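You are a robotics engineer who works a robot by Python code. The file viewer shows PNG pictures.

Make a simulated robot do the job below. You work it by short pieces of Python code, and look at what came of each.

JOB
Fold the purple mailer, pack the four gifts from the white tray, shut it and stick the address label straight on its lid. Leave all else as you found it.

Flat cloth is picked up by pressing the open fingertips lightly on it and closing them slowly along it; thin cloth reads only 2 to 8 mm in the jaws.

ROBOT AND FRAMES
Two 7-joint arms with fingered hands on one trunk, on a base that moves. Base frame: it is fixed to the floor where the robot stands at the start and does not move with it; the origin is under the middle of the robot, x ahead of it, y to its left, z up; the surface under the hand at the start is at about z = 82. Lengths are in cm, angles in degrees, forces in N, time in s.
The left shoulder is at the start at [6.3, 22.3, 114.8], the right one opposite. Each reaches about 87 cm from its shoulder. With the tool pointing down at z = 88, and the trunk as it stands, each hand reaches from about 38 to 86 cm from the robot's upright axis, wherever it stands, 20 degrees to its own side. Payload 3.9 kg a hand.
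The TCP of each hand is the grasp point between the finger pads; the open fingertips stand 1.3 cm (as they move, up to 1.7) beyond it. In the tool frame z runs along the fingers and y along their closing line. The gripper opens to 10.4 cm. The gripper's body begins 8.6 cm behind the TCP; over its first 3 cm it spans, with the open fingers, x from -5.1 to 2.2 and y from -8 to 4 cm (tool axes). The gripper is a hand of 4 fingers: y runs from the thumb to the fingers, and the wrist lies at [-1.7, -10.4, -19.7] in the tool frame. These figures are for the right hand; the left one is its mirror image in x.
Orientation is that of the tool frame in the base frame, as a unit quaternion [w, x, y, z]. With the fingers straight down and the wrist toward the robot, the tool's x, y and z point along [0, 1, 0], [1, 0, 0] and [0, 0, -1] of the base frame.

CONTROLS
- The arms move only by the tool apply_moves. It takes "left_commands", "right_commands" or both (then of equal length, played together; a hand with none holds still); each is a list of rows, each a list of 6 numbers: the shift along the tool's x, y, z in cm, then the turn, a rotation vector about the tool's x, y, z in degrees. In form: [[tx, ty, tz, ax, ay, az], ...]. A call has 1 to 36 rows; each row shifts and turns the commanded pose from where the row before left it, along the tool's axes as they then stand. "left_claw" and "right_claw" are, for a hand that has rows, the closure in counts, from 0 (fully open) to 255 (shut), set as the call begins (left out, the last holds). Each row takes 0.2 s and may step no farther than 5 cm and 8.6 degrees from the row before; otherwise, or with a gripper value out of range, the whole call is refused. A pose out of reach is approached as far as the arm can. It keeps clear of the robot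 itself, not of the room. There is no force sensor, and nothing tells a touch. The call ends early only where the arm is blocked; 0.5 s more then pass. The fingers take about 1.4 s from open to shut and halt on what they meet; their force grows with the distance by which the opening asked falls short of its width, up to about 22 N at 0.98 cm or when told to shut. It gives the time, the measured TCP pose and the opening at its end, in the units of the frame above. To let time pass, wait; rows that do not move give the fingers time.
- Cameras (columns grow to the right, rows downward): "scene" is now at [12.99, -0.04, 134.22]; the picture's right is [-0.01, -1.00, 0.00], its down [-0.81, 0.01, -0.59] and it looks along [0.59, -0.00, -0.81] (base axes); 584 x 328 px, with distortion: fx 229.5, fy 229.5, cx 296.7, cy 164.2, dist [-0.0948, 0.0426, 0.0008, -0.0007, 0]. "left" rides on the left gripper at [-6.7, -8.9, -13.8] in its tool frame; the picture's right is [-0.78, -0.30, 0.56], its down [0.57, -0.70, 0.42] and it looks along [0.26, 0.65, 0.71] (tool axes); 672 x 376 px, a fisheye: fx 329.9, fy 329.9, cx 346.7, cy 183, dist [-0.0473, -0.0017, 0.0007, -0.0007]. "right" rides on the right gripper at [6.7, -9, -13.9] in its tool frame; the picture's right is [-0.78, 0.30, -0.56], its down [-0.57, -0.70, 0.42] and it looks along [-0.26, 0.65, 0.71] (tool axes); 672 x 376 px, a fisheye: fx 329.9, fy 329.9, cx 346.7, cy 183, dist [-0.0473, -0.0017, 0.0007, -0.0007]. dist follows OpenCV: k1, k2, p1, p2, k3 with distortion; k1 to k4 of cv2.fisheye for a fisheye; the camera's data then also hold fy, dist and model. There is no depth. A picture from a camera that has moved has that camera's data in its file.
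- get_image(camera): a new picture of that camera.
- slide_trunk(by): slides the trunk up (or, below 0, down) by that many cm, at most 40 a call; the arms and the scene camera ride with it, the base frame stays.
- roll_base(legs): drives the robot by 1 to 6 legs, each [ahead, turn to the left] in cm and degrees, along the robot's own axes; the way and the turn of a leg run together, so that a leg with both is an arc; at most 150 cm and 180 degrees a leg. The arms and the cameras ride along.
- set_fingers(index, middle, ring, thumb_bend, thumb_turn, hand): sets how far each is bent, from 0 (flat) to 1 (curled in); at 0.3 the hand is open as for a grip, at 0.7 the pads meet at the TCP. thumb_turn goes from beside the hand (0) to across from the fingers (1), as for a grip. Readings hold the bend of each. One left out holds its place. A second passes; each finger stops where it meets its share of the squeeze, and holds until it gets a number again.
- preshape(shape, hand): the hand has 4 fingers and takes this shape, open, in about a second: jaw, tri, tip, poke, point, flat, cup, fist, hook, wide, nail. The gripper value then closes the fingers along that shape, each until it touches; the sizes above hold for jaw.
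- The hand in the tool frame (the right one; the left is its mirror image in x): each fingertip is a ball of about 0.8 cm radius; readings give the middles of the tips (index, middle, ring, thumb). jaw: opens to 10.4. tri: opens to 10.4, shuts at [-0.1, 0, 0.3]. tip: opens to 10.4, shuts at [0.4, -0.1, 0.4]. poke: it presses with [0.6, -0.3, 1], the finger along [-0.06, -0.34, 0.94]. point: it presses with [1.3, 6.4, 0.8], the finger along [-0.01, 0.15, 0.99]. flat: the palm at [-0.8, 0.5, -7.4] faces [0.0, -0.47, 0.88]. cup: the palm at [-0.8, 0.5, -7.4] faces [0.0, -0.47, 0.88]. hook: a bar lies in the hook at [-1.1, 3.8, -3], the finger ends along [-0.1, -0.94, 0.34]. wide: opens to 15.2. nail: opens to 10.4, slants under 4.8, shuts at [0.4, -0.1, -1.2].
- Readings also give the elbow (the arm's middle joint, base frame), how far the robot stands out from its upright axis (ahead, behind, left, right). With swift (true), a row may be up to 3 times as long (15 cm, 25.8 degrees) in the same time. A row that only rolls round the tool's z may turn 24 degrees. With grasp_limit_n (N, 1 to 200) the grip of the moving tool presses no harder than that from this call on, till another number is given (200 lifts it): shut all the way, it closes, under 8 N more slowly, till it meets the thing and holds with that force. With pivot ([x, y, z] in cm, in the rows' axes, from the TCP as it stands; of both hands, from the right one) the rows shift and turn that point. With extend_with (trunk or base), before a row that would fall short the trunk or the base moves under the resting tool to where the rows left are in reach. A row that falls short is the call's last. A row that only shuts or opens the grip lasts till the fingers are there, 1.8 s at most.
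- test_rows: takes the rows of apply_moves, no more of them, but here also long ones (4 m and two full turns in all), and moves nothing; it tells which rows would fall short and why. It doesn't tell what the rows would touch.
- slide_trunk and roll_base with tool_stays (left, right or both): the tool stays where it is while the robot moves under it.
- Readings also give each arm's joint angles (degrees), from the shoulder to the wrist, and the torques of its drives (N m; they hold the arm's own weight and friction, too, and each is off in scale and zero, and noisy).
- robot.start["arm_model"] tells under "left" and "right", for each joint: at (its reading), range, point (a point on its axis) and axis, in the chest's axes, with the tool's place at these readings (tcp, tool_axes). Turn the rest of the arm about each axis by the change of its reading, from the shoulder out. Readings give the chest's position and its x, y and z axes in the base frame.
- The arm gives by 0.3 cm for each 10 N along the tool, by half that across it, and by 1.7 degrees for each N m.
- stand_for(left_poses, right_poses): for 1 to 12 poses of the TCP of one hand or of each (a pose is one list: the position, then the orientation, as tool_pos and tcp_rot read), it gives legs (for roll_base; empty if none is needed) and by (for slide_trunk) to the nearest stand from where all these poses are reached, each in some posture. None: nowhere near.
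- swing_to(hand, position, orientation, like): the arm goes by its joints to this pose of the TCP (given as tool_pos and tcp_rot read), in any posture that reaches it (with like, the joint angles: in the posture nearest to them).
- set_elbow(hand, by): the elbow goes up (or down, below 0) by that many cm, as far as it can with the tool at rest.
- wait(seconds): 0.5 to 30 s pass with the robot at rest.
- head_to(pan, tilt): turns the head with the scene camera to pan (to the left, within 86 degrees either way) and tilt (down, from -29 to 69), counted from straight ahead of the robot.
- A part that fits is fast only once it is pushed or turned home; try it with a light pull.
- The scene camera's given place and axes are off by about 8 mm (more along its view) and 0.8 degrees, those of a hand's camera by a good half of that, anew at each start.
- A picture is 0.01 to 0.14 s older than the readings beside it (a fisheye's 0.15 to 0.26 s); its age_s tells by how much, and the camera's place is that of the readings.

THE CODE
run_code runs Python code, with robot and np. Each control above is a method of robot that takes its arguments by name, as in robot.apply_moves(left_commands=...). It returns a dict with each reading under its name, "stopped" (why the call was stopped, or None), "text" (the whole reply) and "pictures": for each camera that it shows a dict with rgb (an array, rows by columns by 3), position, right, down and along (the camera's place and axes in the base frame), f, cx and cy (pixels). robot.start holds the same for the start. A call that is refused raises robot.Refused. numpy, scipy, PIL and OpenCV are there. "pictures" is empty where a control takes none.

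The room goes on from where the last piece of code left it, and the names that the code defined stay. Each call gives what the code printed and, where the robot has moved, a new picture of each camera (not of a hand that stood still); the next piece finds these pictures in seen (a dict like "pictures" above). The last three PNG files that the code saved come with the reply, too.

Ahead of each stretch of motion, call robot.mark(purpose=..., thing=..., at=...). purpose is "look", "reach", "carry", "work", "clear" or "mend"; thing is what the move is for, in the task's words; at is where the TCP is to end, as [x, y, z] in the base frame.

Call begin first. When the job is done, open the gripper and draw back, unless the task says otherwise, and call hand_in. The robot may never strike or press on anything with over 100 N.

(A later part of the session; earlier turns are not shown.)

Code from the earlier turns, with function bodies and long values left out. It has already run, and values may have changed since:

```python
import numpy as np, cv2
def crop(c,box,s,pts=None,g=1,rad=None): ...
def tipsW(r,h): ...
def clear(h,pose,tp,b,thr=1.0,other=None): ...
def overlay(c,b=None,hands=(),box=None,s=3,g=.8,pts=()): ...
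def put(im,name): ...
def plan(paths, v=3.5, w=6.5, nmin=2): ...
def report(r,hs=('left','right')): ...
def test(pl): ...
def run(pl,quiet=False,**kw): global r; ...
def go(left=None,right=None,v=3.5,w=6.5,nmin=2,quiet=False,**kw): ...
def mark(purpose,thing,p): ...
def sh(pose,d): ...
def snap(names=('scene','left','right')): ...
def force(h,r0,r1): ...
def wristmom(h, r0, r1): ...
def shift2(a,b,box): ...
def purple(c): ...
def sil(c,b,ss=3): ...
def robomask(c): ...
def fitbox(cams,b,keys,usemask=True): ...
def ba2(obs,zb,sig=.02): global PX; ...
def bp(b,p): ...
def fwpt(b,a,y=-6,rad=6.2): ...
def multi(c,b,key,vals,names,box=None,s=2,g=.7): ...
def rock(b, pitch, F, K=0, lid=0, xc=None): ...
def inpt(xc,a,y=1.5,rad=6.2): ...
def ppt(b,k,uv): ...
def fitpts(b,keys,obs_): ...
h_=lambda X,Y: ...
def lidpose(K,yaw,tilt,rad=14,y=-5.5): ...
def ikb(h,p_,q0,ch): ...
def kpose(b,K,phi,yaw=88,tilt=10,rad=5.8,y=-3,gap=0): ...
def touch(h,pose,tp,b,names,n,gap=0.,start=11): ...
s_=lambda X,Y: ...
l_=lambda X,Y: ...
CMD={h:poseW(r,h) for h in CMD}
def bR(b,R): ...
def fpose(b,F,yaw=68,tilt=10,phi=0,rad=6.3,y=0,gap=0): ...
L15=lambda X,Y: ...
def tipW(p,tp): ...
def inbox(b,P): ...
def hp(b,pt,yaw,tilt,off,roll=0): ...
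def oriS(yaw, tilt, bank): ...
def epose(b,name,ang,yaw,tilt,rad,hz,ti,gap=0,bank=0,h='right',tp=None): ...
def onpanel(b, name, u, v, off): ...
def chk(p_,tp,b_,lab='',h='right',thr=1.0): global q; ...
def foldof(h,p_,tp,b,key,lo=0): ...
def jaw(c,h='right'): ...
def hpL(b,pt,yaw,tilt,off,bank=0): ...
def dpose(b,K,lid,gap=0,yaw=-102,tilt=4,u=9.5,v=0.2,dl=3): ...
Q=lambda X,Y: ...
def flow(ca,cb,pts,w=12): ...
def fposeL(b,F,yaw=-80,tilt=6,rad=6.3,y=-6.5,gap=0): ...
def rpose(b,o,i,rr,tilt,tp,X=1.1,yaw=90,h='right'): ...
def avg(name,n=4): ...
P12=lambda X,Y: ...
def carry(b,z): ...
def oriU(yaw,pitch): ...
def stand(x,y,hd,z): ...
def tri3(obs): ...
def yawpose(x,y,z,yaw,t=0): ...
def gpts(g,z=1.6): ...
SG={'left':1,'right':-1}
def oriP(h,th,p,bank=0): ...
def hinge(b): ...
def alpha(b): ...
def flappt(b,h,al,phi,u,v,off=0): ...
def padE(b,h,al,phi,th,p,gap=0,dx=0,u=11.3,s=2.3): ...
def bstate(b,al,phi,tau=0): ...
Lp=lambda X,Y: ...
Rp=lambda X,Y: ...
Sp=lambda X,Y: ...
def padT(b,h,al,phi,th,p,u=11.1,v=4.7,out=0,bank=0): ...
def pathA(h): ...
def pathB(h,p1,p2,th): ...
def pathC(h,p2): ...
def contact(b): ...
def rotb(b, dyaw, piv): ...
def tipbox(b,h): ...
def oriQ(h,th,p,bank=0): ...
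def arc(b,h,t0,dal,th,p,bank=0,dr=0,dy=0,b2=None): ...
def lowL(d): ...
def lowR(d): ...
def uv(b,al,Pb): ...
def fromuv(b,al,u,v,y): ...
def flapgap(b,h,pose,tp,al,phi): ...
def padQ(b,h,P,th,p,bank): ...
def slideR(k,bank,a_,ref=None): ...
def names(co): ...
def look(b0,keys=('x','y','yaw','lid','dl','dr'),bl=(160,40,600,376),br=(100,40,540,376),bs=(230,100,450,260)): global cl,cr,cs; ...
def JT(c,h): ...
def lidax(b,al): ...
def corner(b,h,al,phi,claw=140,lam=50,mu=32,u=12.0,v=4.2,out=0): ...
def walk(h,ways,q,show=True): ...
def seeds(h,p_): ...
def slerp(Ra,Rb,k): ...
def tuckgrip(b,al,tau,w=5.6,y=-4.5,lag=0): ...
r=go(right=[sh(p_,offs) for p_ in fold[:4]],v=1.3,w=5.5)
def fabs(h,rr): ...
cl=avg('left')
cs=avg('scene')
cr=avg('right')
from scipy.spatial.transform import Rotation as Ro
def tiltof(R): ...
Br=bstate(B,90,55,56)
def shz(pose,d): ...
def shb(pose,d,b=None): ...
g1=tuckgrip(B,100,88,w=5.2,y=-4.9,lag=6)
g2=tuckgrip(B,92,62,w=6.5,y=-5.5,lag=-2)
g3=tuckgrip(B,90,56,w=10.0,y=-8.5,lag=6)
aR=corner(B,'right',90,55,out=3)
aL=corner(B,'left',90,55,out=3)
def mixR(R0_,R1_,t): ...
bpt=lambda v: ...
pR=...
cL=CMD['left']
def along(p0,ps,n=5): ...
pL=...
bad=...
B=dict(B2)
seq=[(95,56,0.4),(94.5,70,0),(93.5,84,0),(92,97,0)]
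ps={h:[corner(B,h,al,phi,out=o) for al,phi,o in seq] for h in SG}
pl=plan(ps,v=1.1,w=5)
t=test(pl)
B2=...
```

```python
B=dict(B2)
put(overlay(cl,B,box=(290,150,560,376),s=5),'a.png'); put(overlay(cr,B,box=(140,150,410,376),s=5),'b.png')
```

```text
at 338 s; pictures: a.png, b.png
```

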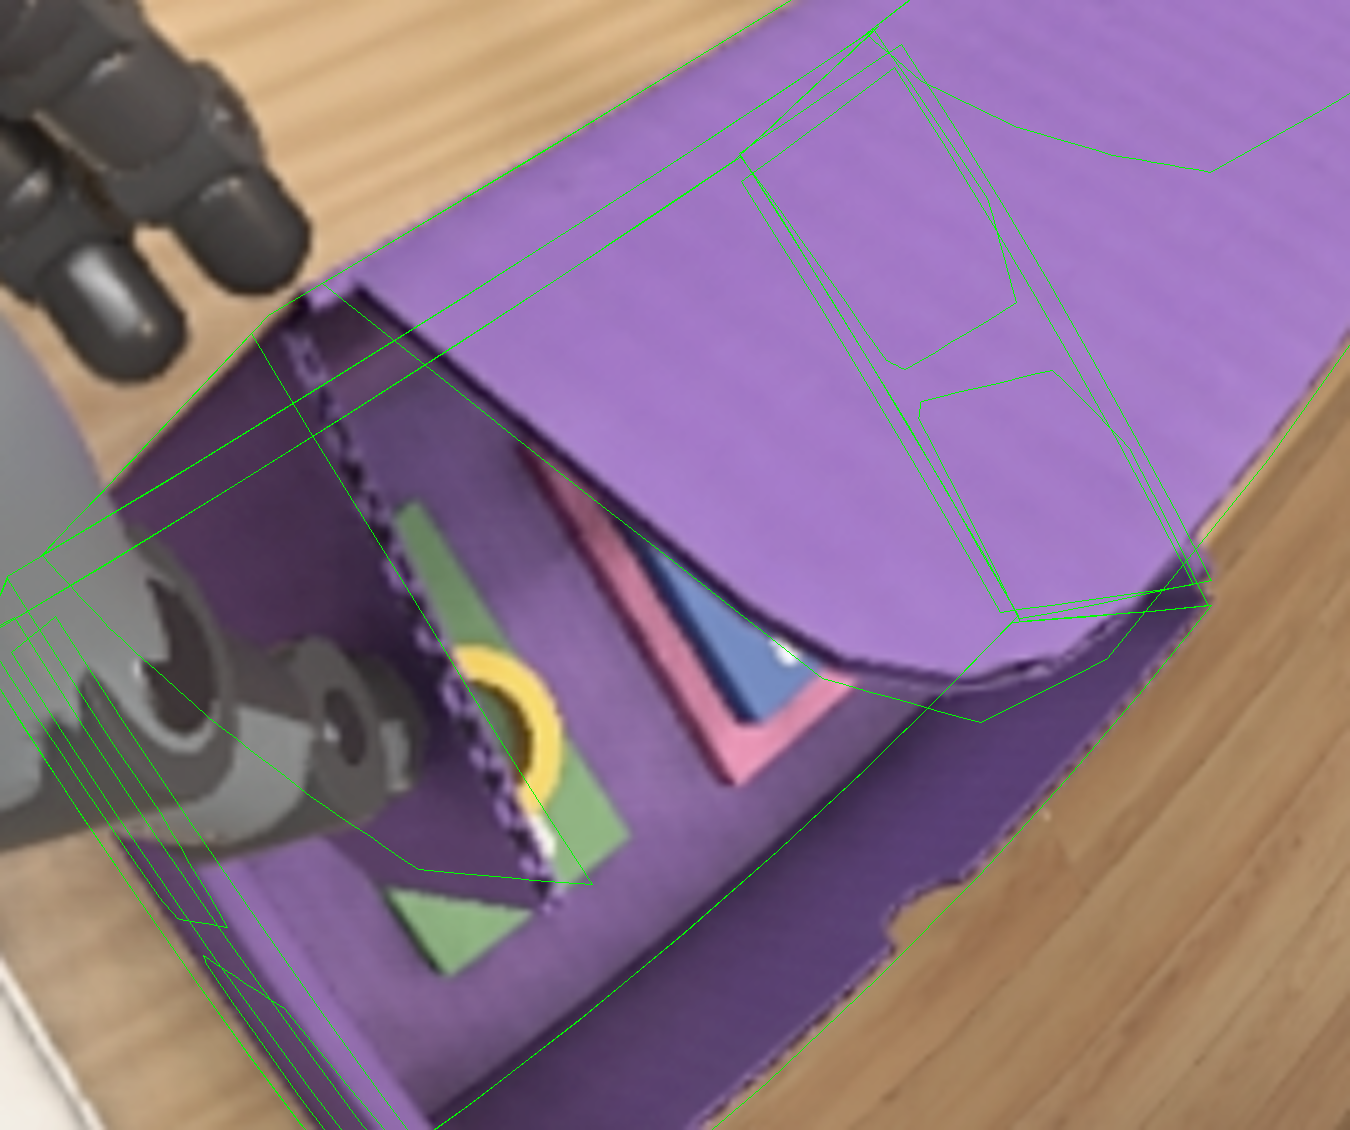

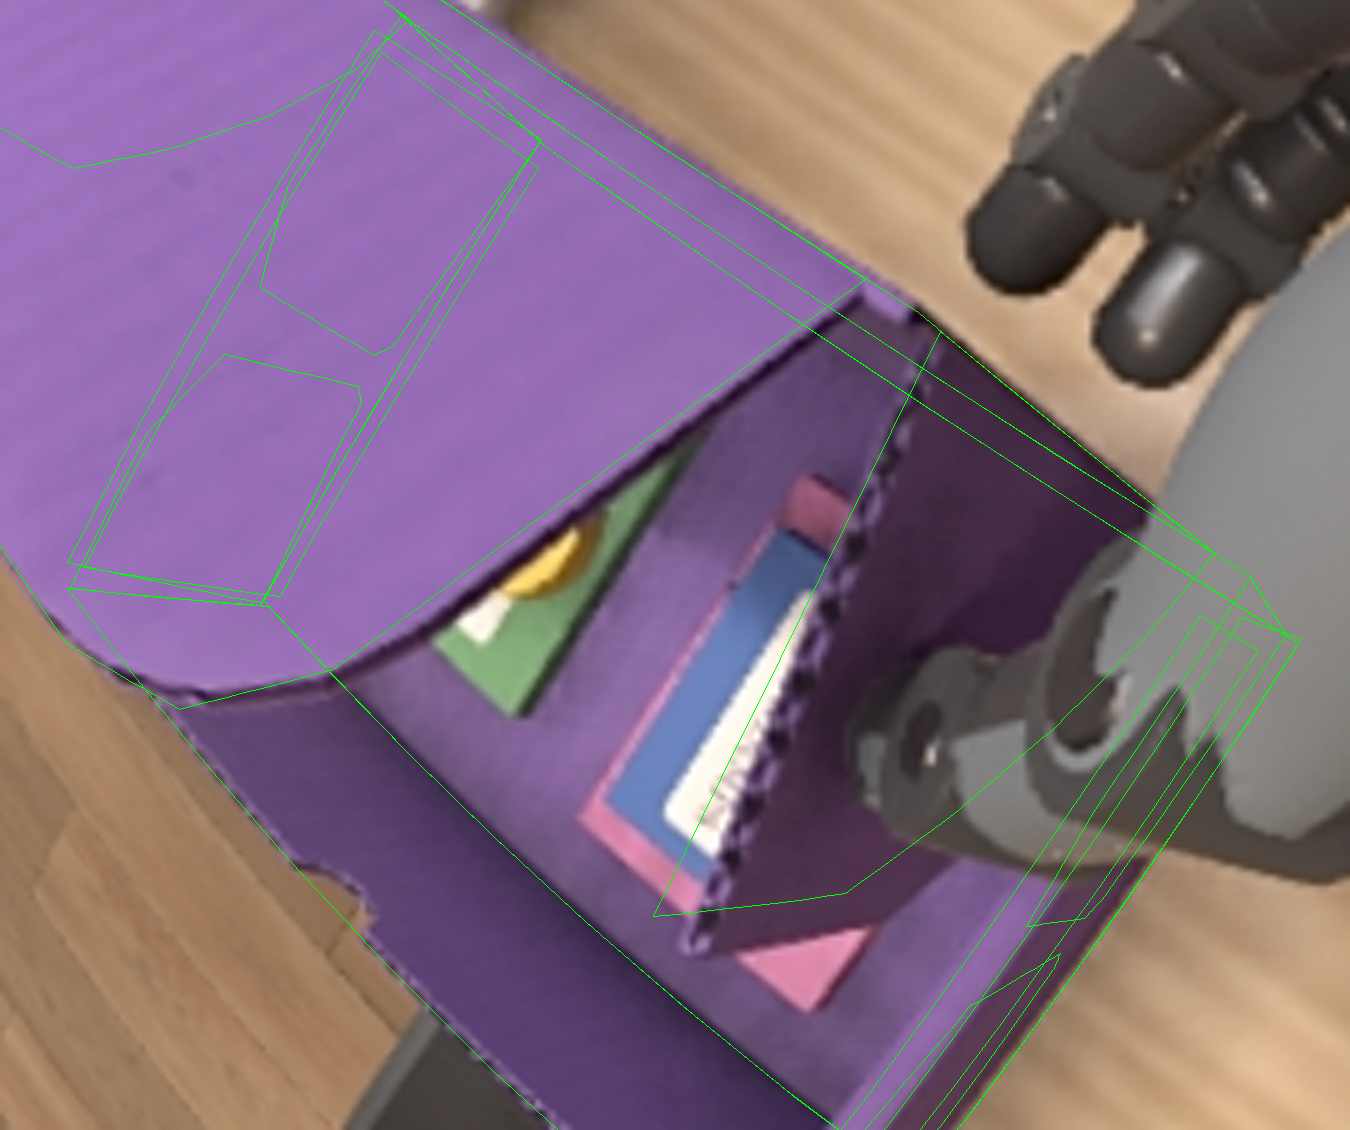

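```python
B['dl']=93; B['dr']=88
seq=[(88,97,-0.55),(78,97,-0.55),(68,97,-0.55),(58,97,-0.55)]
ps={h:[corner(B,h,al,phi,out=o) for al,phi,o in seq] for h in SG}
pl=plan(ps,v=1.1,w=5)
t=test(pl)
if 'every row is in reach' in t:
    mark('work','lid of the purple mailer',ps['right'][-1][0])
    run(pl)
    B2=look(bstate(B,61,96,53),keys=('x','y','yaw','lid','tuck','dl','dr'),bl=(290,120,560,376),br=(140,120,410,376),bs=(200,50,450,290))
```

```text
9 rows: every row is in reach
left fingertips at the last pose, as now bent (base frame): [[54.7, -14.5, 99.1], [55.6, -13.0, 98.0], [56.6, -11.3, 97.1], [49.6, -10.6, 97.9]]
right fingertips at the last pose, as now bent (base frame): [[52.2, -31.0, 98.8], [52.7, -32.7, 97.7], [53.1, -34.7, 96.9], [46.2, -33.2, 97.7]]
left tcp [-3.85 25.17 16.66] err [ 0.06 -0.12  0.14] [-0.2 -0.3 -0.2] w 4.81 bend [0.51, 0.53, 0.52, 0.51, 1.0]
   tips [[-1.13, 23.12, 17.2], [-0.59, 24.87, 16.03], [0.08, 26.66, 15.33], [-7.03, 26.06, 16.03]]
   q [68.9, 67.4, -102.5, 109.6, -14.2, -7.9, 138.0] tq [14.66, 6.2, 8.71, 0.68, -0.17, -0.04, 0.07] elb [-29.  66.  47.]
right tcp [-3.33  4.56 16.47] err [-0.04 -0.14 -0.05] [ 0.  -0.  -0.1] w 4.73 bend [0.51, 0.52, 0.52, 0.52, 1.0]
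   tips [[-0.74, 6.65, 17.03], [-0.19, 5.11, 15.81], [0.66, 3.25, 15.07], [-6.33, 3.55, 15.88]]
   q [32.7, 79.4, -52.7, 115.3, 98.8, -23.2, 13.2] tq [11.25, 9.25, 9.98, 1.97, -0.18, 0.53, 0.01] elb [-39. -27.  43.]
{'x': -6.11, 'y': 14.97, 'yaw': 1.99, 'lid': 28.94, 'tuck': 55.1, 'dl': 142.04, 'dr': 128.7} alpha 66.8
left [ 7.97  9.7  11.47 11.11] [[9.9, -0.4], [8.6, -0.5], [7.6, -0.9], [11.1, 5.4]]
right [ -8.5  -10.06 -11.95 -11.41] [[9.8, -0.1], [8.5, -0.1], [7.5, -0.6], [11.0, 5.5]]
at 340 s; pictures: scene, right, left, a.png, b.png, c.png
```

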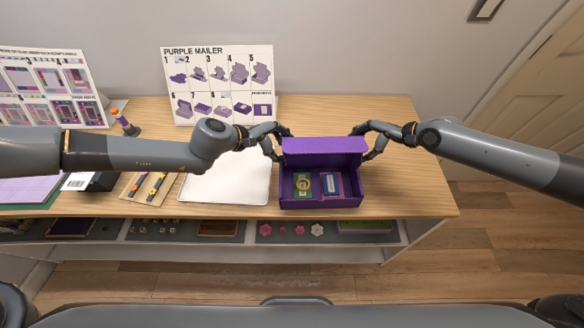

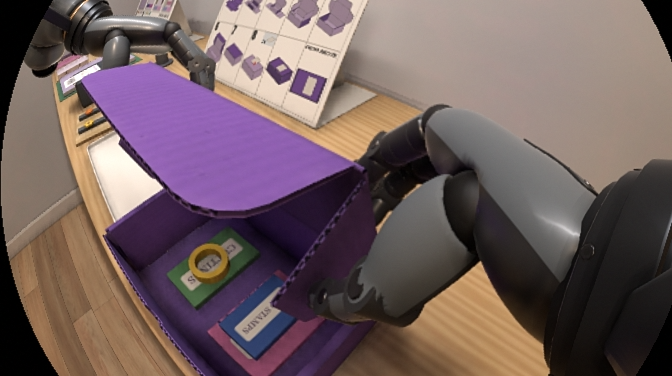

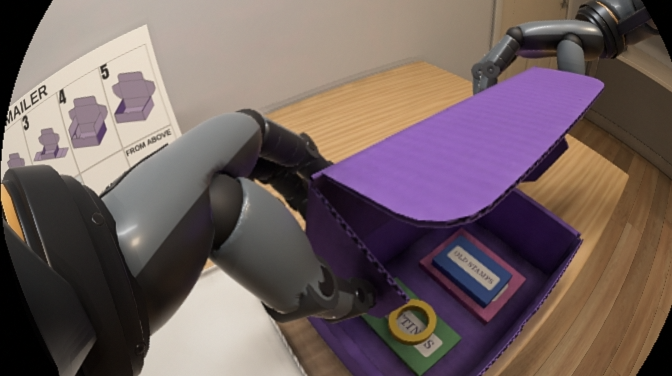

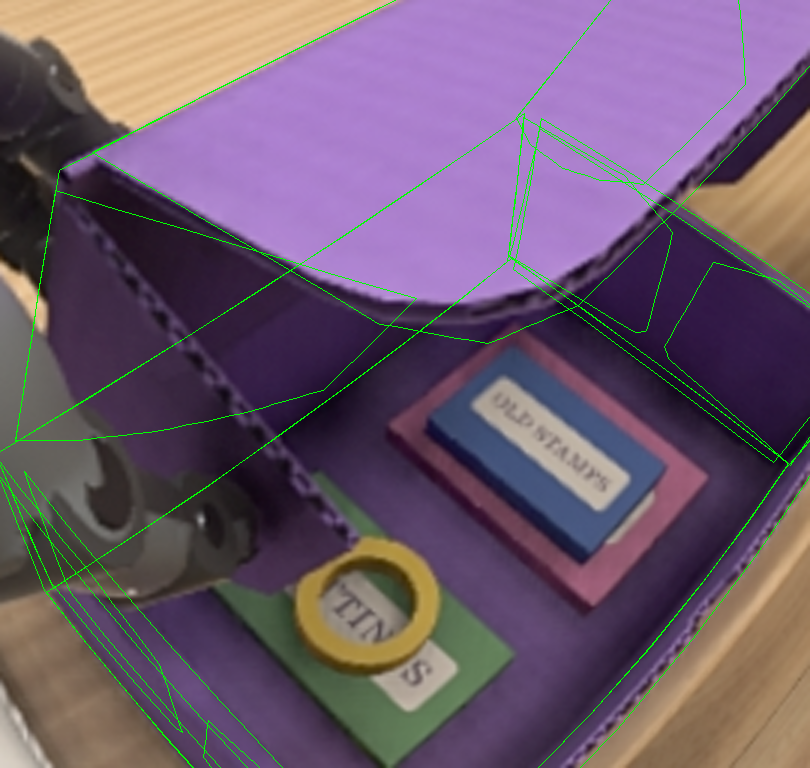

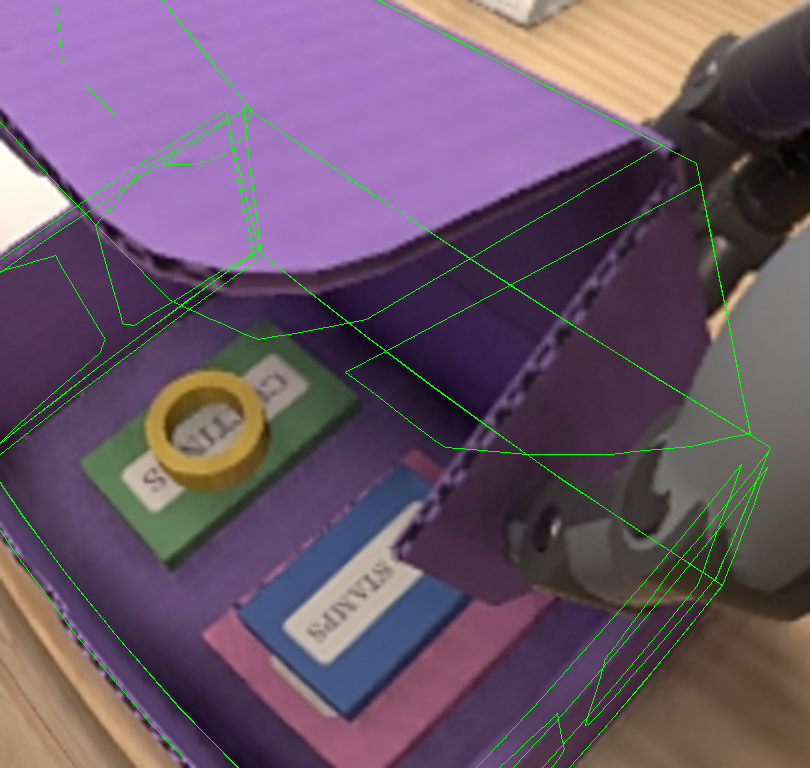

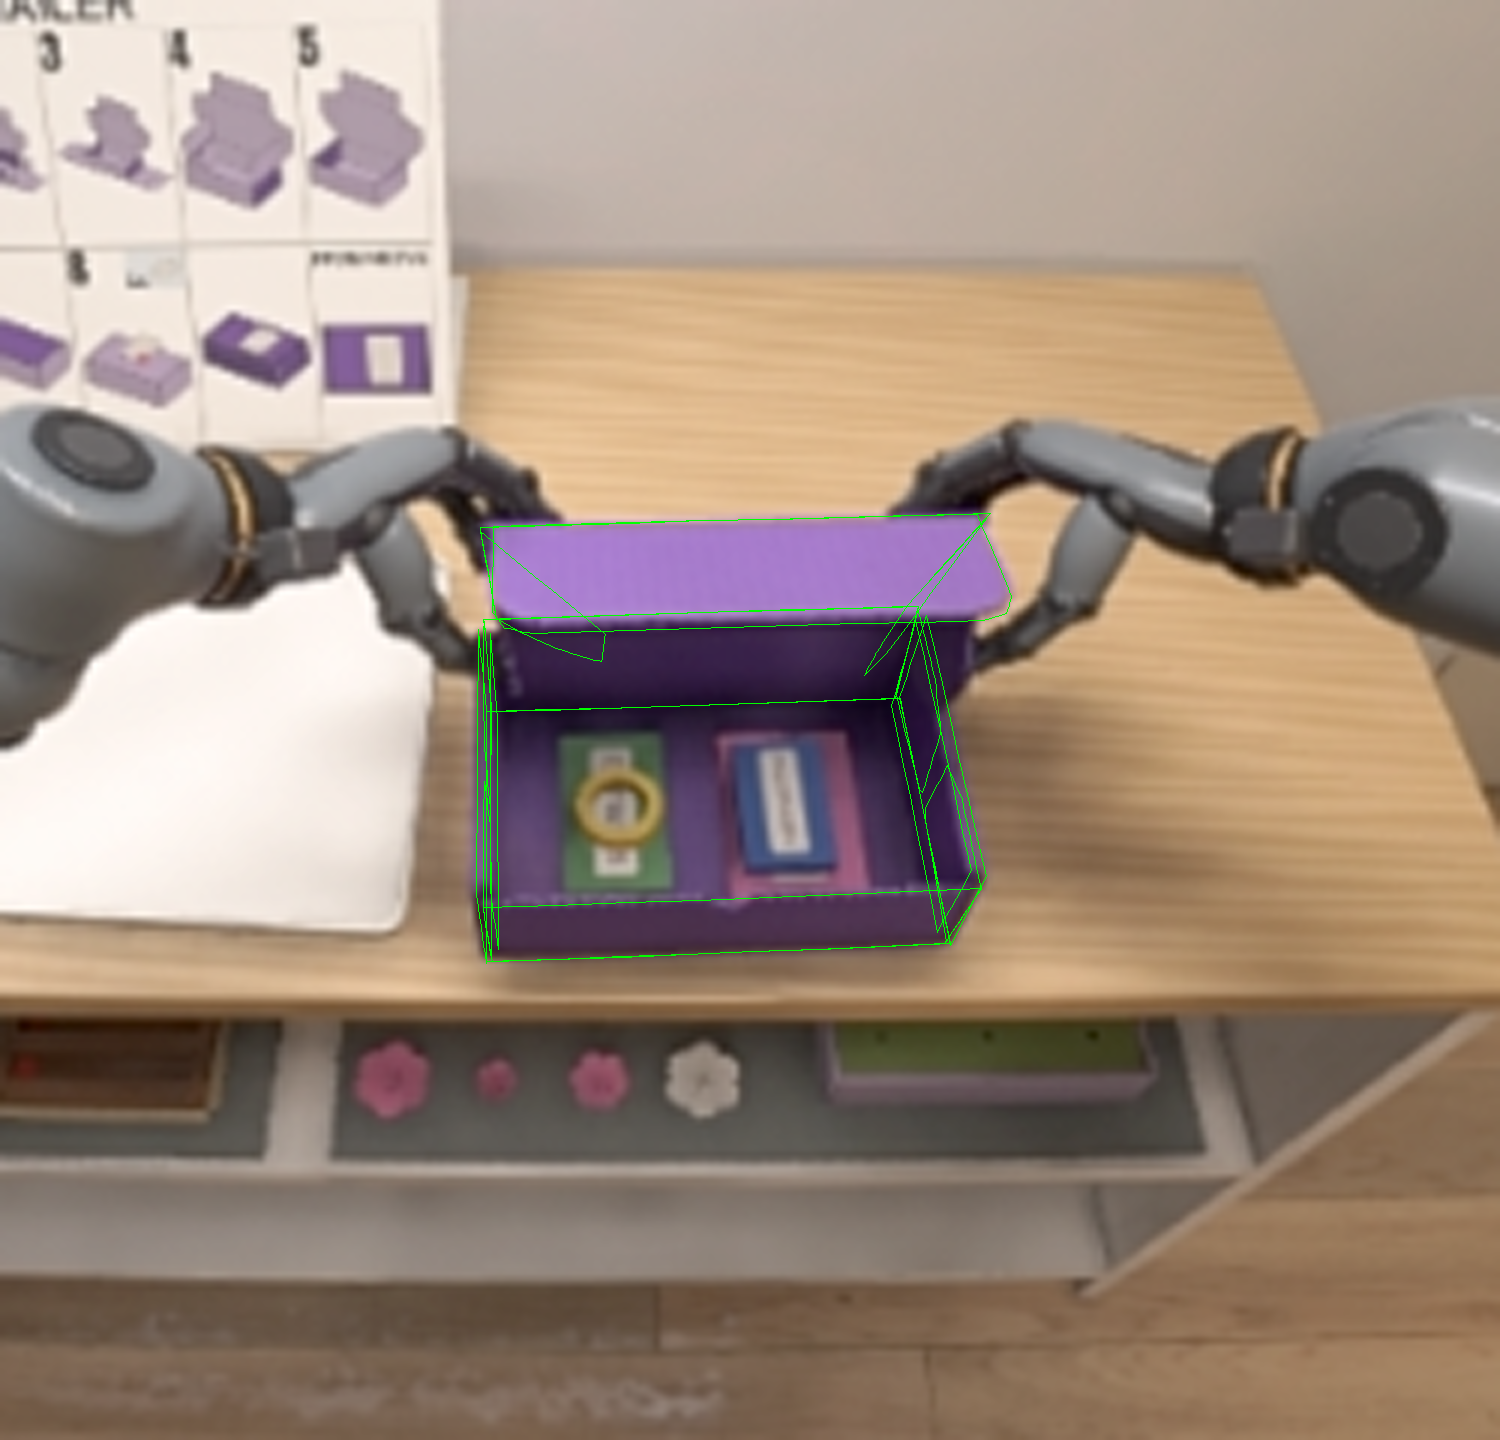

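```python
b0=dict(B2); b0.update(dl=98,dr=96,K=89,lid=26,tuck=52,x=-6.0)
b1=fitbox([cl,cs,cr],b0,['x','y','yaw','K','lid','tuck'])
print({k:round(b1[k],2) for k in ('x','y','yaw','K','lid','tuck')},alpha(b1),hinge(b1))
for h in SG:
    T=inbox(b1,tipsW(r,h)); print(h,T.round(1).tolist(),np.array(uv(b1,alpha(b1),T)).round(1).tolist())
put(overlay(cl,b1,box=(280,40,640,376),s=3.5),'a.png'); put(overlay(cr,b1,box=(50,40,410,376),s=3.5),'b.png')
put(overlay(cs,b1,box=(250,110,400,230),s=8),'c.png')
```

```text
{'x': -6.12, 'y': 15.05, 'yaw': 2.06, 'K': 86.44, 'lid': 26.03, 'tuck': 53.29} 67.53 [8.49054063 0.         8.00475554]
left [[5.3, 7.9, 17.2], [5.9, 9.6, 16.0], [6.6, 11.4, 15.3], [-0.5, 11.0, 16.0]] [[9.7, -0.5], [8.4, -0.7], [7.5, -1.1], [10.9, 5.2]]
right [[5.1, -8.6, 17.0], [5.6, -10.1, 15.8], [6.3, -12.0, 15.1], [-0.6, -11.5, 15.9]] [[9.6, -0.3], [8.3, -0.3], [7.4, -0.7], [10.8, 5.4]]
at 340 s; pictures: a.png, b.png, c.png
```

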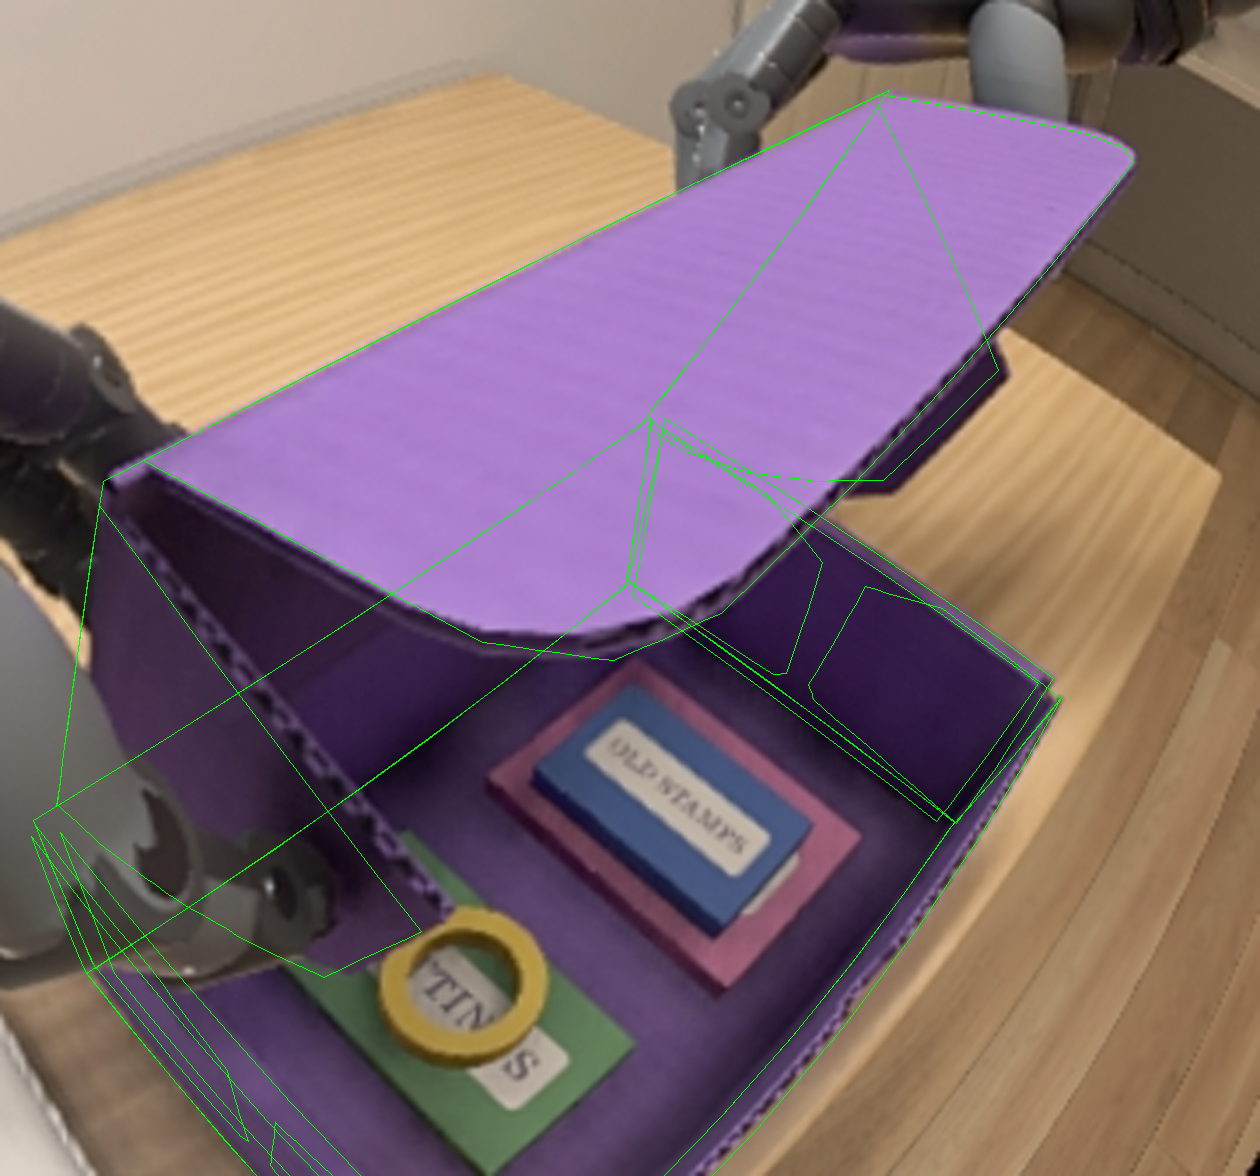

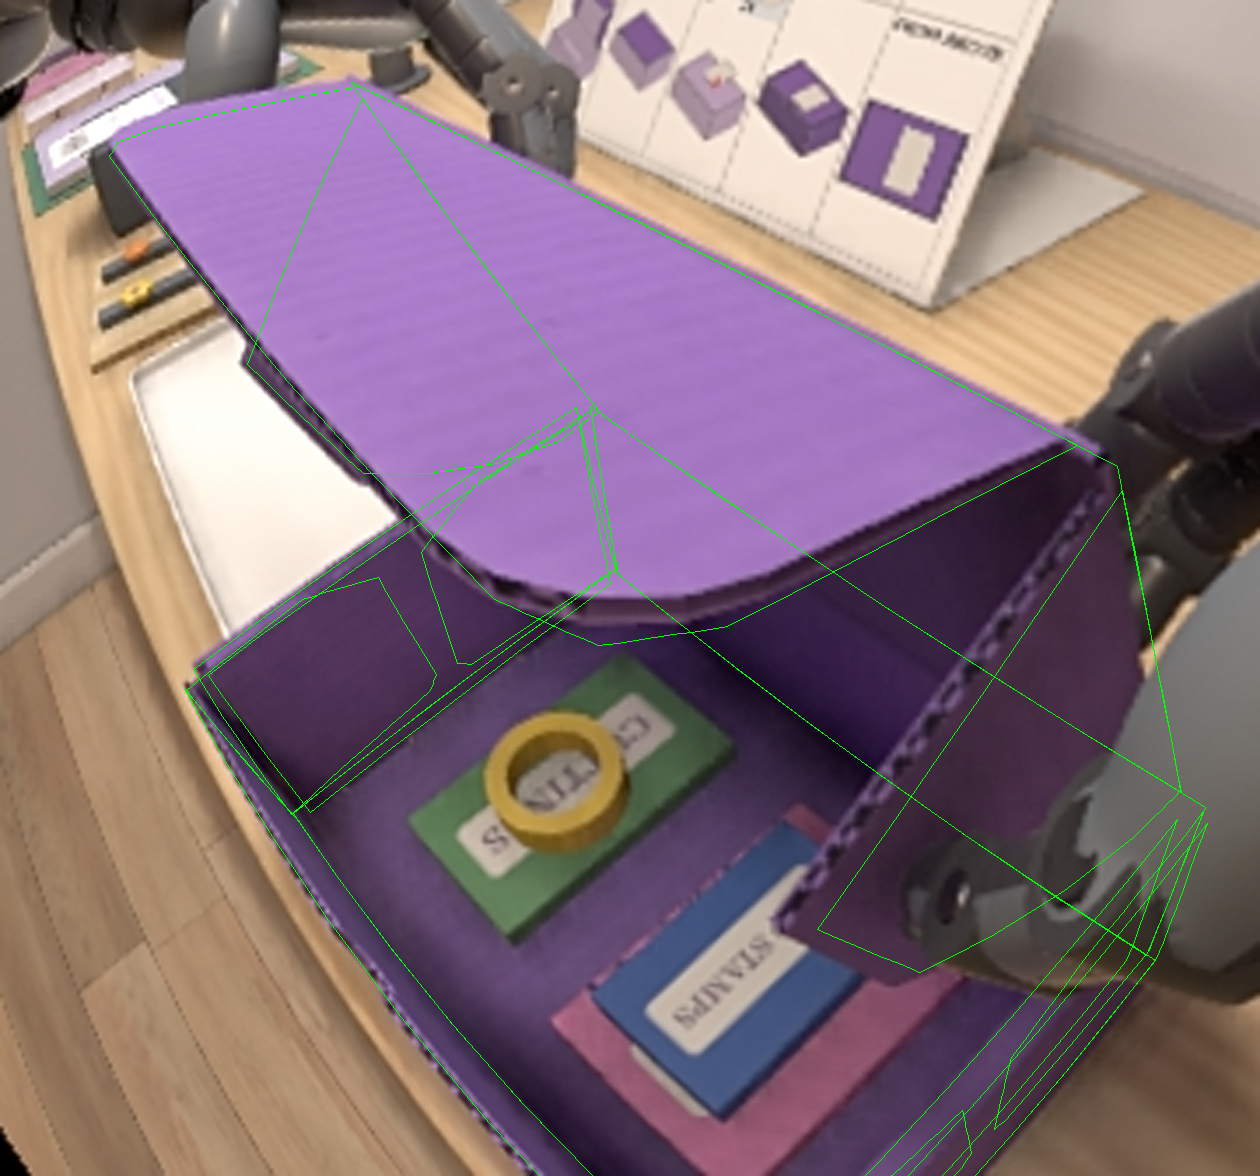

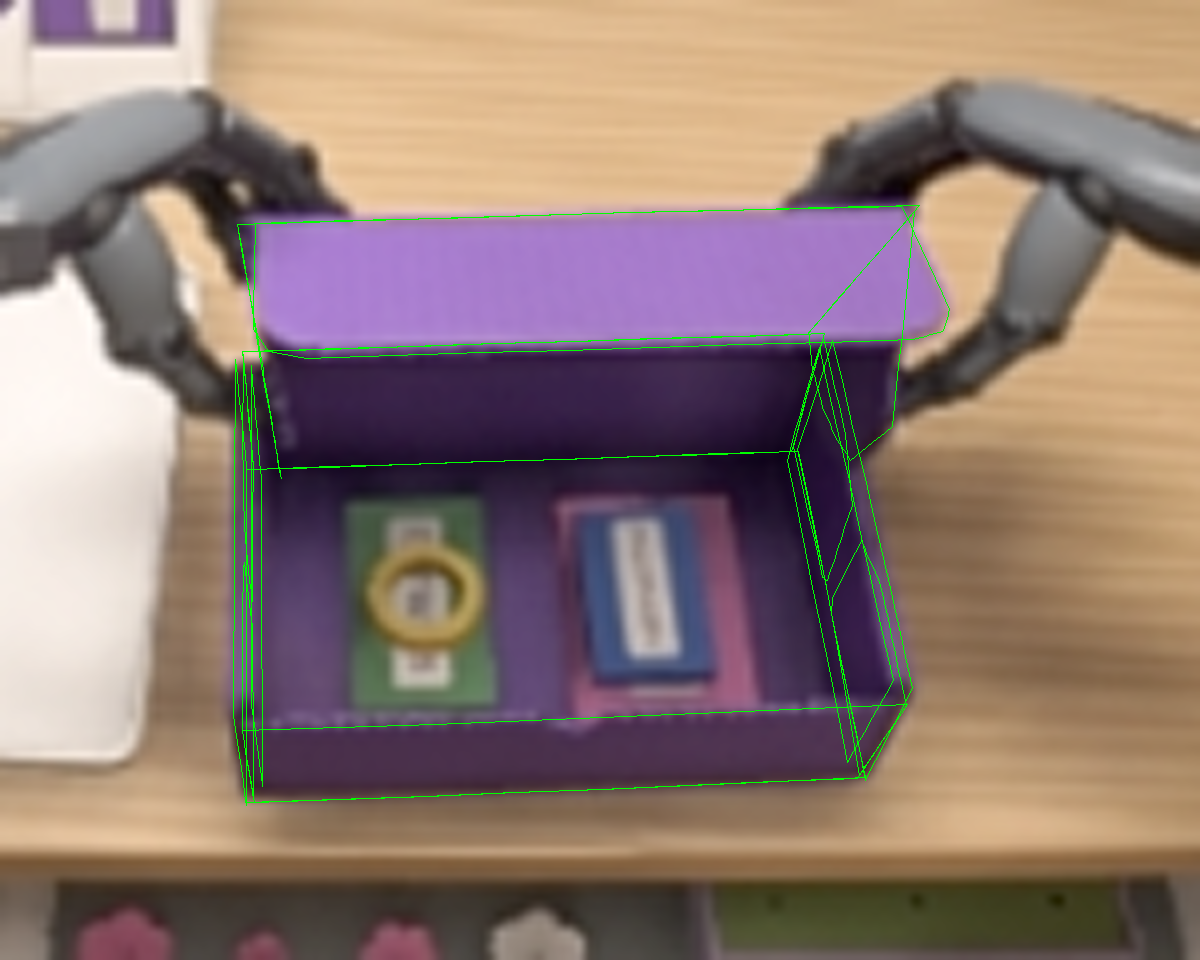

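```python
B=dict(b1); B['dl']=100; B['dr']=99
def rot_about(pose,pt,ax,deg):
    Q=Ro.from_rotvec(np.array(ax,float)/np.linalg.norm(ax)*np.radians(deg)).as_matrix()
    return (pt+Q@(pose[0]-pt),Q@pose[1])
Hw=bp(B,hinge(B)); Yb=bR(B)[:,1]
al0=alpha(B)
ps={}
for h in SG:
    L=[]
    for d in (10,20,26): L.append(rot_about(CMD[h],Hw,Yb,-d))
    q=rot_about(CMD[h],Hw,Yb,-30)
    e=bR(B)@lidax(B,al0-30)[0]
    idx=tipW(q,JT(140,h))[0]
    best=None
    for sgn in (1,-1):
        q2=rot_about(q,idx,e,sgn*13)
        yy=abs(inbox(B,tipW(q2,JT(140,h)))[3,1])
        if best is None or yy>best[0]: best=(yy,q2)
    L.append(best[1]); ps[h]=L
    for d,q in zip((10,20,26,30),L):
        T=inbox(B,tipW(q,JT(140,h)))
        print(h,d,T.round(1).tolist(),clear(h,q,JT(140,h),bstate(B,al0-d,99 if d<30 else 89,53),thr=0.8))
pl=plan(ps,v=1.1,w=4.5)
t=test(pl)
```

```text
Traceback (most recent call last):
  File "code217", line 6, in <module>
    Hw=bp(B,hinge(B)); Yb=bR(B)[:,1]
                          ~~^^^
TypeError: bR() missing 1 required positional argument: 'R'
at 340 s; pictures: none, as the robot has not moved
```

```python
def BR(b): return bR(b,np.eye(3))
Hw=bp(B,hinge(B)); Yb=BR(B)[:,1]
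al0=alpha(B); print(Hw,Yb,lidax(B,40))
ps={}
for h in SG:
    L=[]
    for d in (10,20,26): L.append(rot_about(CMD[h],Hw,Yb,-d))
    q=rot_about(CMD[h],Hw,Yb,-30)
    e=BR(B)@lidax(B,al0-30)[0]
    idx=tipW(q,JT(140,h))[0]
    best=None
    for sgn in (1,-1):
        q2=rot_about(q,idx,e,sgn*13)
        yy=abs(inbox(B,tipW(q2,JT(140,h)))[3,1])
        if best is None or yy>best[0]: best=(yy,q2)
    L.append(best[1]); ps[h]=L
    for d,q in zip((10,20,26,30),L):
        T=inbox(B,tipW(q,JT(140,h)))
        print(h,d,T.round(1).tolist(),clear(h,q,JT(140,h),bstate(B,al0-d,99 if d<30 else 89,53),thr=0.8))
pl=plan(ps,v=1.1,w=4.5)
t=test(pl)
```

```text
[ 2.36505347 15.35520129  8.00475554] [-0.03594604  0.99935373  0.        ] (array([-0.76604444,  0.        ,  0.64278761]), array([-0.64278761,  0.        , -0.76604444]))
left 10 [[3.7, 8.1, 16.2], [4.6, 9.6, 15.2], [5.5, 11.4, 14.6], [-1.7, 11.1, 14.2]] ['lid-indextip -0.5', 'dl-thumbtip -0.3']
left 20 [[2.3, 8.1, 15.3], [3.4, 9.6, 14.5], [4.4, 11.4, 13.9], [-2.7, 11.1, 12.3]] ['lid-indextip -0.5', 'dl-thumbtip -0.3']
left 26 [[1.6, 8.1, 14.6], [2.7, 9.6, 13.9], [3.8, 11.4, 13.5], [-3.1, 11.1, 11.1]] ['lid-indextip -0.5', 'dl-thumbtip -0.3']
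left 30 [[1.1, 8.1, 14.1], [2.5, 9.5, 13.7], [3.9, 11.2, 13.7], [-2.7, 12.3, 11.0]] ['lid-indextip -0.5', 'dl-thumbtip -0.0']
right 10 [[3.6, -8.4, 16.2], [4.5, -9.9, 15.2], [5.4, -11.8, 14.5], [-1.9, -11.4, 14.2]] ['lid-indextip -0.6', 'dr-thumbtip -0.0']
right 20 [[2.2, -8.4, 15.2], [3.3, -9.9, 14.4], [4.3, -11.8, 13.9], [-2.8, -11.4, 12.3]] ['lid-indextip -0.6', 'dr-thumbtip -0.0']
right 26 [[1.5, -8.4, 14.5], [2.6, -9.9, 13.8], [3.7, -11.8, 13.4], [-3.2, -11.4, 11.1]] ['lid-indextip -0.6', 'dr-thumbtip -0.0']
right 30 [[1.1, -8.4, 14.0], [2.4, -9.8, 13.7], [3.8, -11.5, 13.7], [-2.9, -12.6, 10.9]] ['lid-indextip -0.6', 'dr-thumbtip 0.2']
10 rows: every row is in reach
left fingertips at the last pose, as now bent (base frame): [[50.7, -14.0, 96.1], [52.3, -12.6, 95.8], [53.8, -11.2, 95.8], [47.5, -9.2, 93.0]]
right fingertips at the last pose, as now bent (base frame): [[48.2, -30.4, 95.9], [49.3, -32.2, 95.5], [50.4, -34.0, 95.5], [43.8, -34.0, 92.8]]
at 340 s; pictures: scene
```

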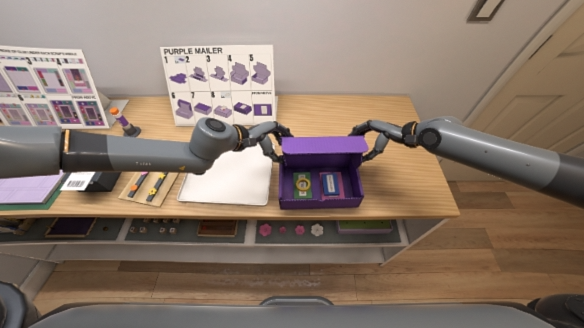

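```python
mark('work','lid of the purple mailer',ps['right'][-1][0])
run(pl)
b0=bstate(B,39,89,53)
def look2(b0,keys=('x','y','yaw','K','lid','tuck'),bl=(0,0,672,376),br=(0,0,672,376),bs=(230,110,420,240),s=2):
    global cl,cs,cr
    cl=avg('left'); cs=avg('scene'); cr=avg('right')
    b1=fitbox([cl,cs,cr],b0,list(keys))
    print({k:round(b1[k],2) for k in keys},'alpha',round(alpha(b1),1),'hinge',hinge(b1).round(2))
    for h in SG:
        T=inbox(b1,tipsW(r,h)); print(h,T.round(1).tolist(),np.array(uv(b1,alpha(b1),T)).round(1).tolist())
    put(overlay(cl,b1,box=bl,s=s),'a.png'); put(overlay(cr,b1,box=br,s=s),'b.png'); put(overlay(cs,b1,box=bs,s=6),'c.png')
    return b1
B2=look2(b0)
```

```text
left tcp [-7.09 25.8  12.81] err [-0.02  0.1  -0.03] [-0.1  0.1  0.2] w 4.65 bend [0.52, 0.53, 0.52, 0.53, 1.0]
   tips [[-5.41, 23.36, 14.17], [-4.02, 24.9, 13.74], [-2.87, 26.59, 13.8], [-9.28, 27.23, 11.01]]
   q [39.5, 65.4, -80.3, 109.1, -55.7, -15.4, 130.7] tq [12.93, 7.68, 7.57, 3.91, 0.15, -0.56, 0.11] elb [-34.  68.  38.]
right tcp [-6.44  3.98 12.63] err [-0.04 -0.08 -0.15] [ 0.3  0.  -0.4] w 4.63 bend [0.52, 0.52, 0.52, 0.52, 1.0]
   tips [[-4.86, 6.51, 13.94], [-3.5, 5.1, 13.51], [-2.16, 3.39, 13.58], [-8.6, 2.52, 10.87]]
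   q [18.9, 81.0, -58.8, 119.4, 56.9, 6.6, 14.0] tq [7.88, 11.72, 7.39, 1.94, -0.44, 0.37, 0.06] elb [-43. -28.  42.]
{'x': -6.44, 'y': 15.06, 'yaw': 2.13, 'K': 87.4, 'lid': 54.78, 'tuck': 53.87} alpha 37.8 hinge [8.36 0.   8.01]
left [[1.3, 8.3, 14.2], [2.8, 9.7, 13.7], [4.0, 11.4, 13.8], [-2.4, 12.3, 11.0]] [[9.3, -0.6], [7.9, -1.1], [7.0, -1.9], [10.3, 4.2]]
right [[1.3, -8.6, 13.9], [2.6, -10.1, 13.5], [3.8, -11.8, 13.6], [-2.6, -12.5, 10.9]] [[9.2, -0.3], [7.9, -0.8], [7.0, -1.6], [10.4, 4.5]]
at 343 s; pictures: scene, right, left, a.png, b.png, c.png
```

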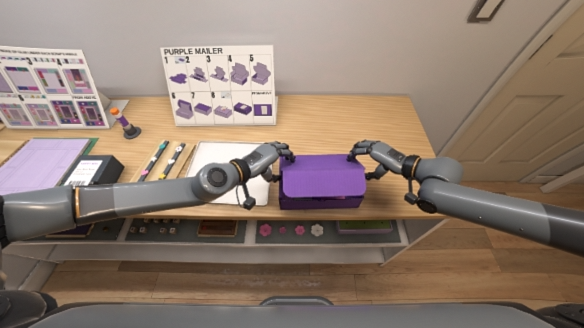

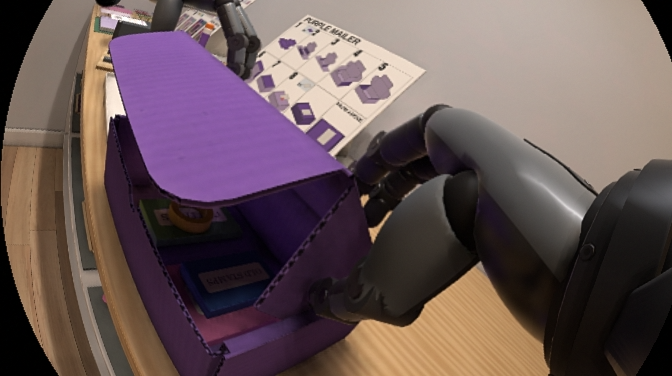

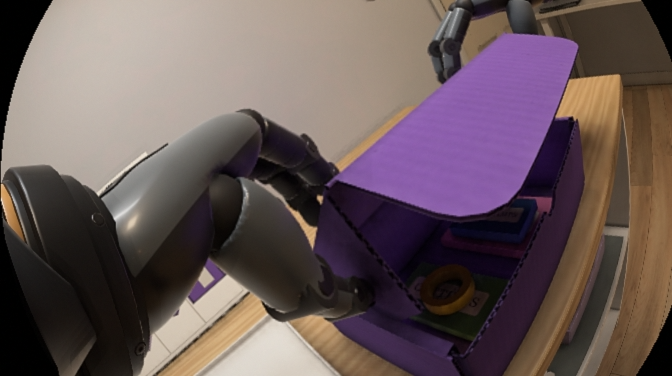

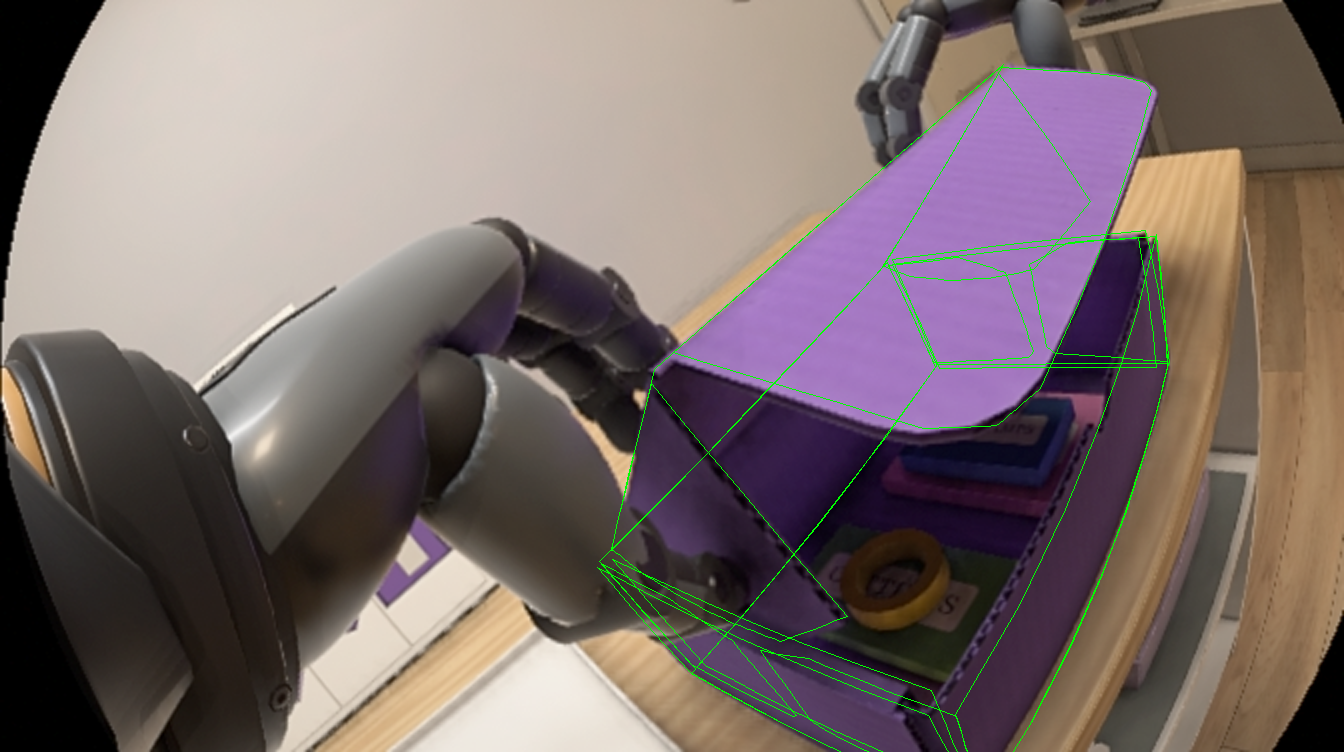

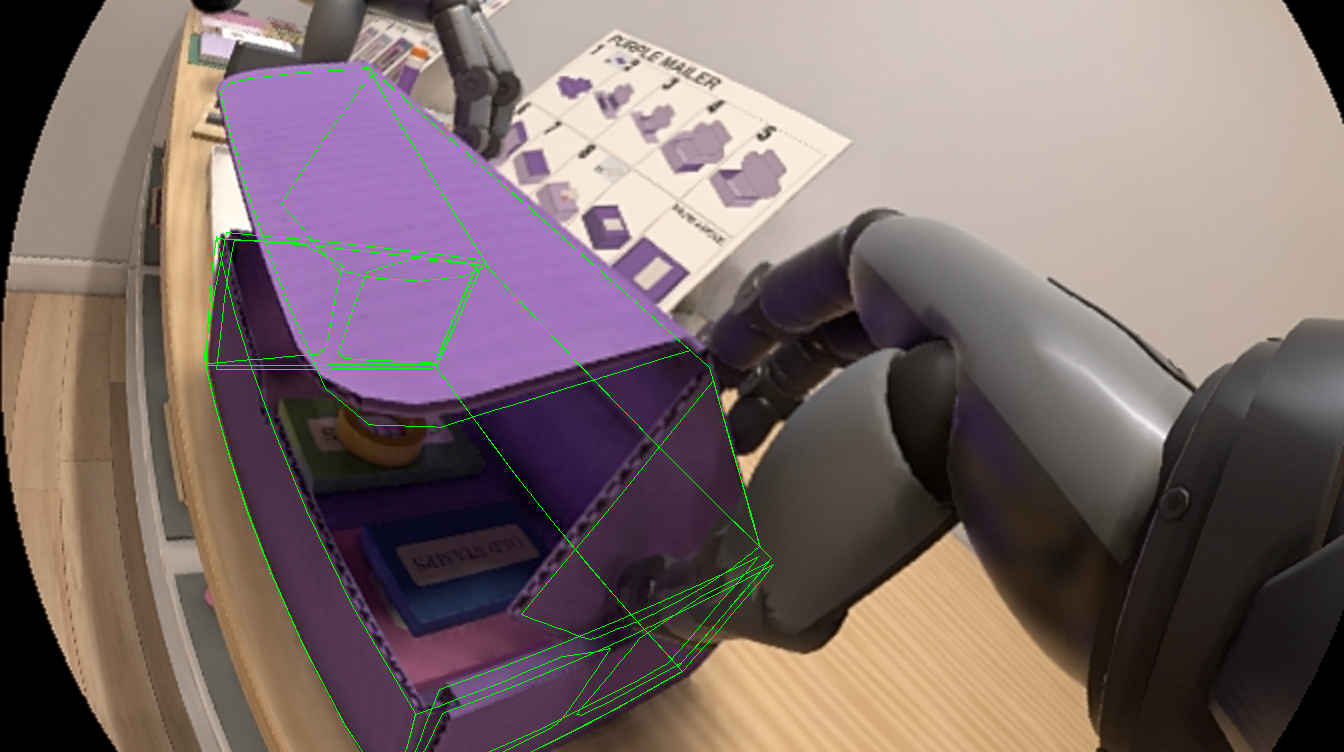

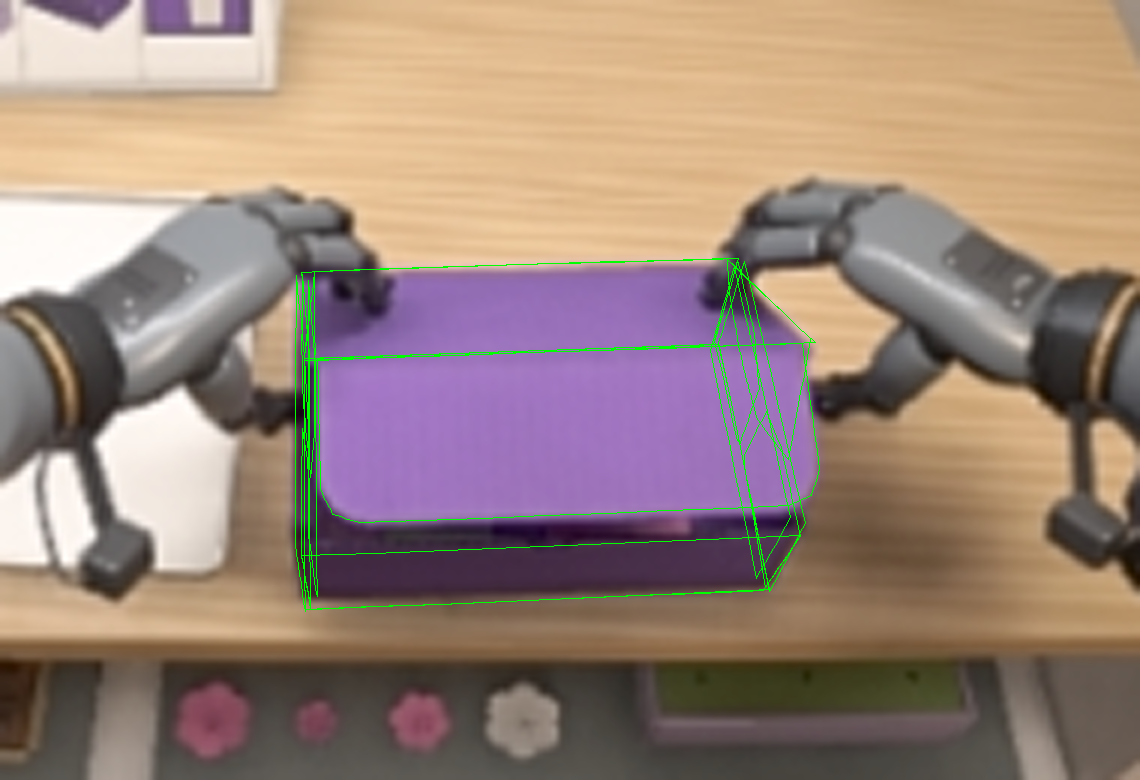

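```python
B=dict(B2)
put(crop(cl,(300,250,520,376),6,g=0.6),'a.png'); put(crop(cr,(170,250,390,376),6,g=0.6),'b.png')
im1=crop(cl,(520,20,620,200),6,g=0.6); im2=crop(cr,(80,20,180,200),6,g=0.6)
put(np.hstack([np.array(im1),np.array(im2)]),'c.png')
```

```text
at 343 s; pictures: a.png, b.png, c.png
```

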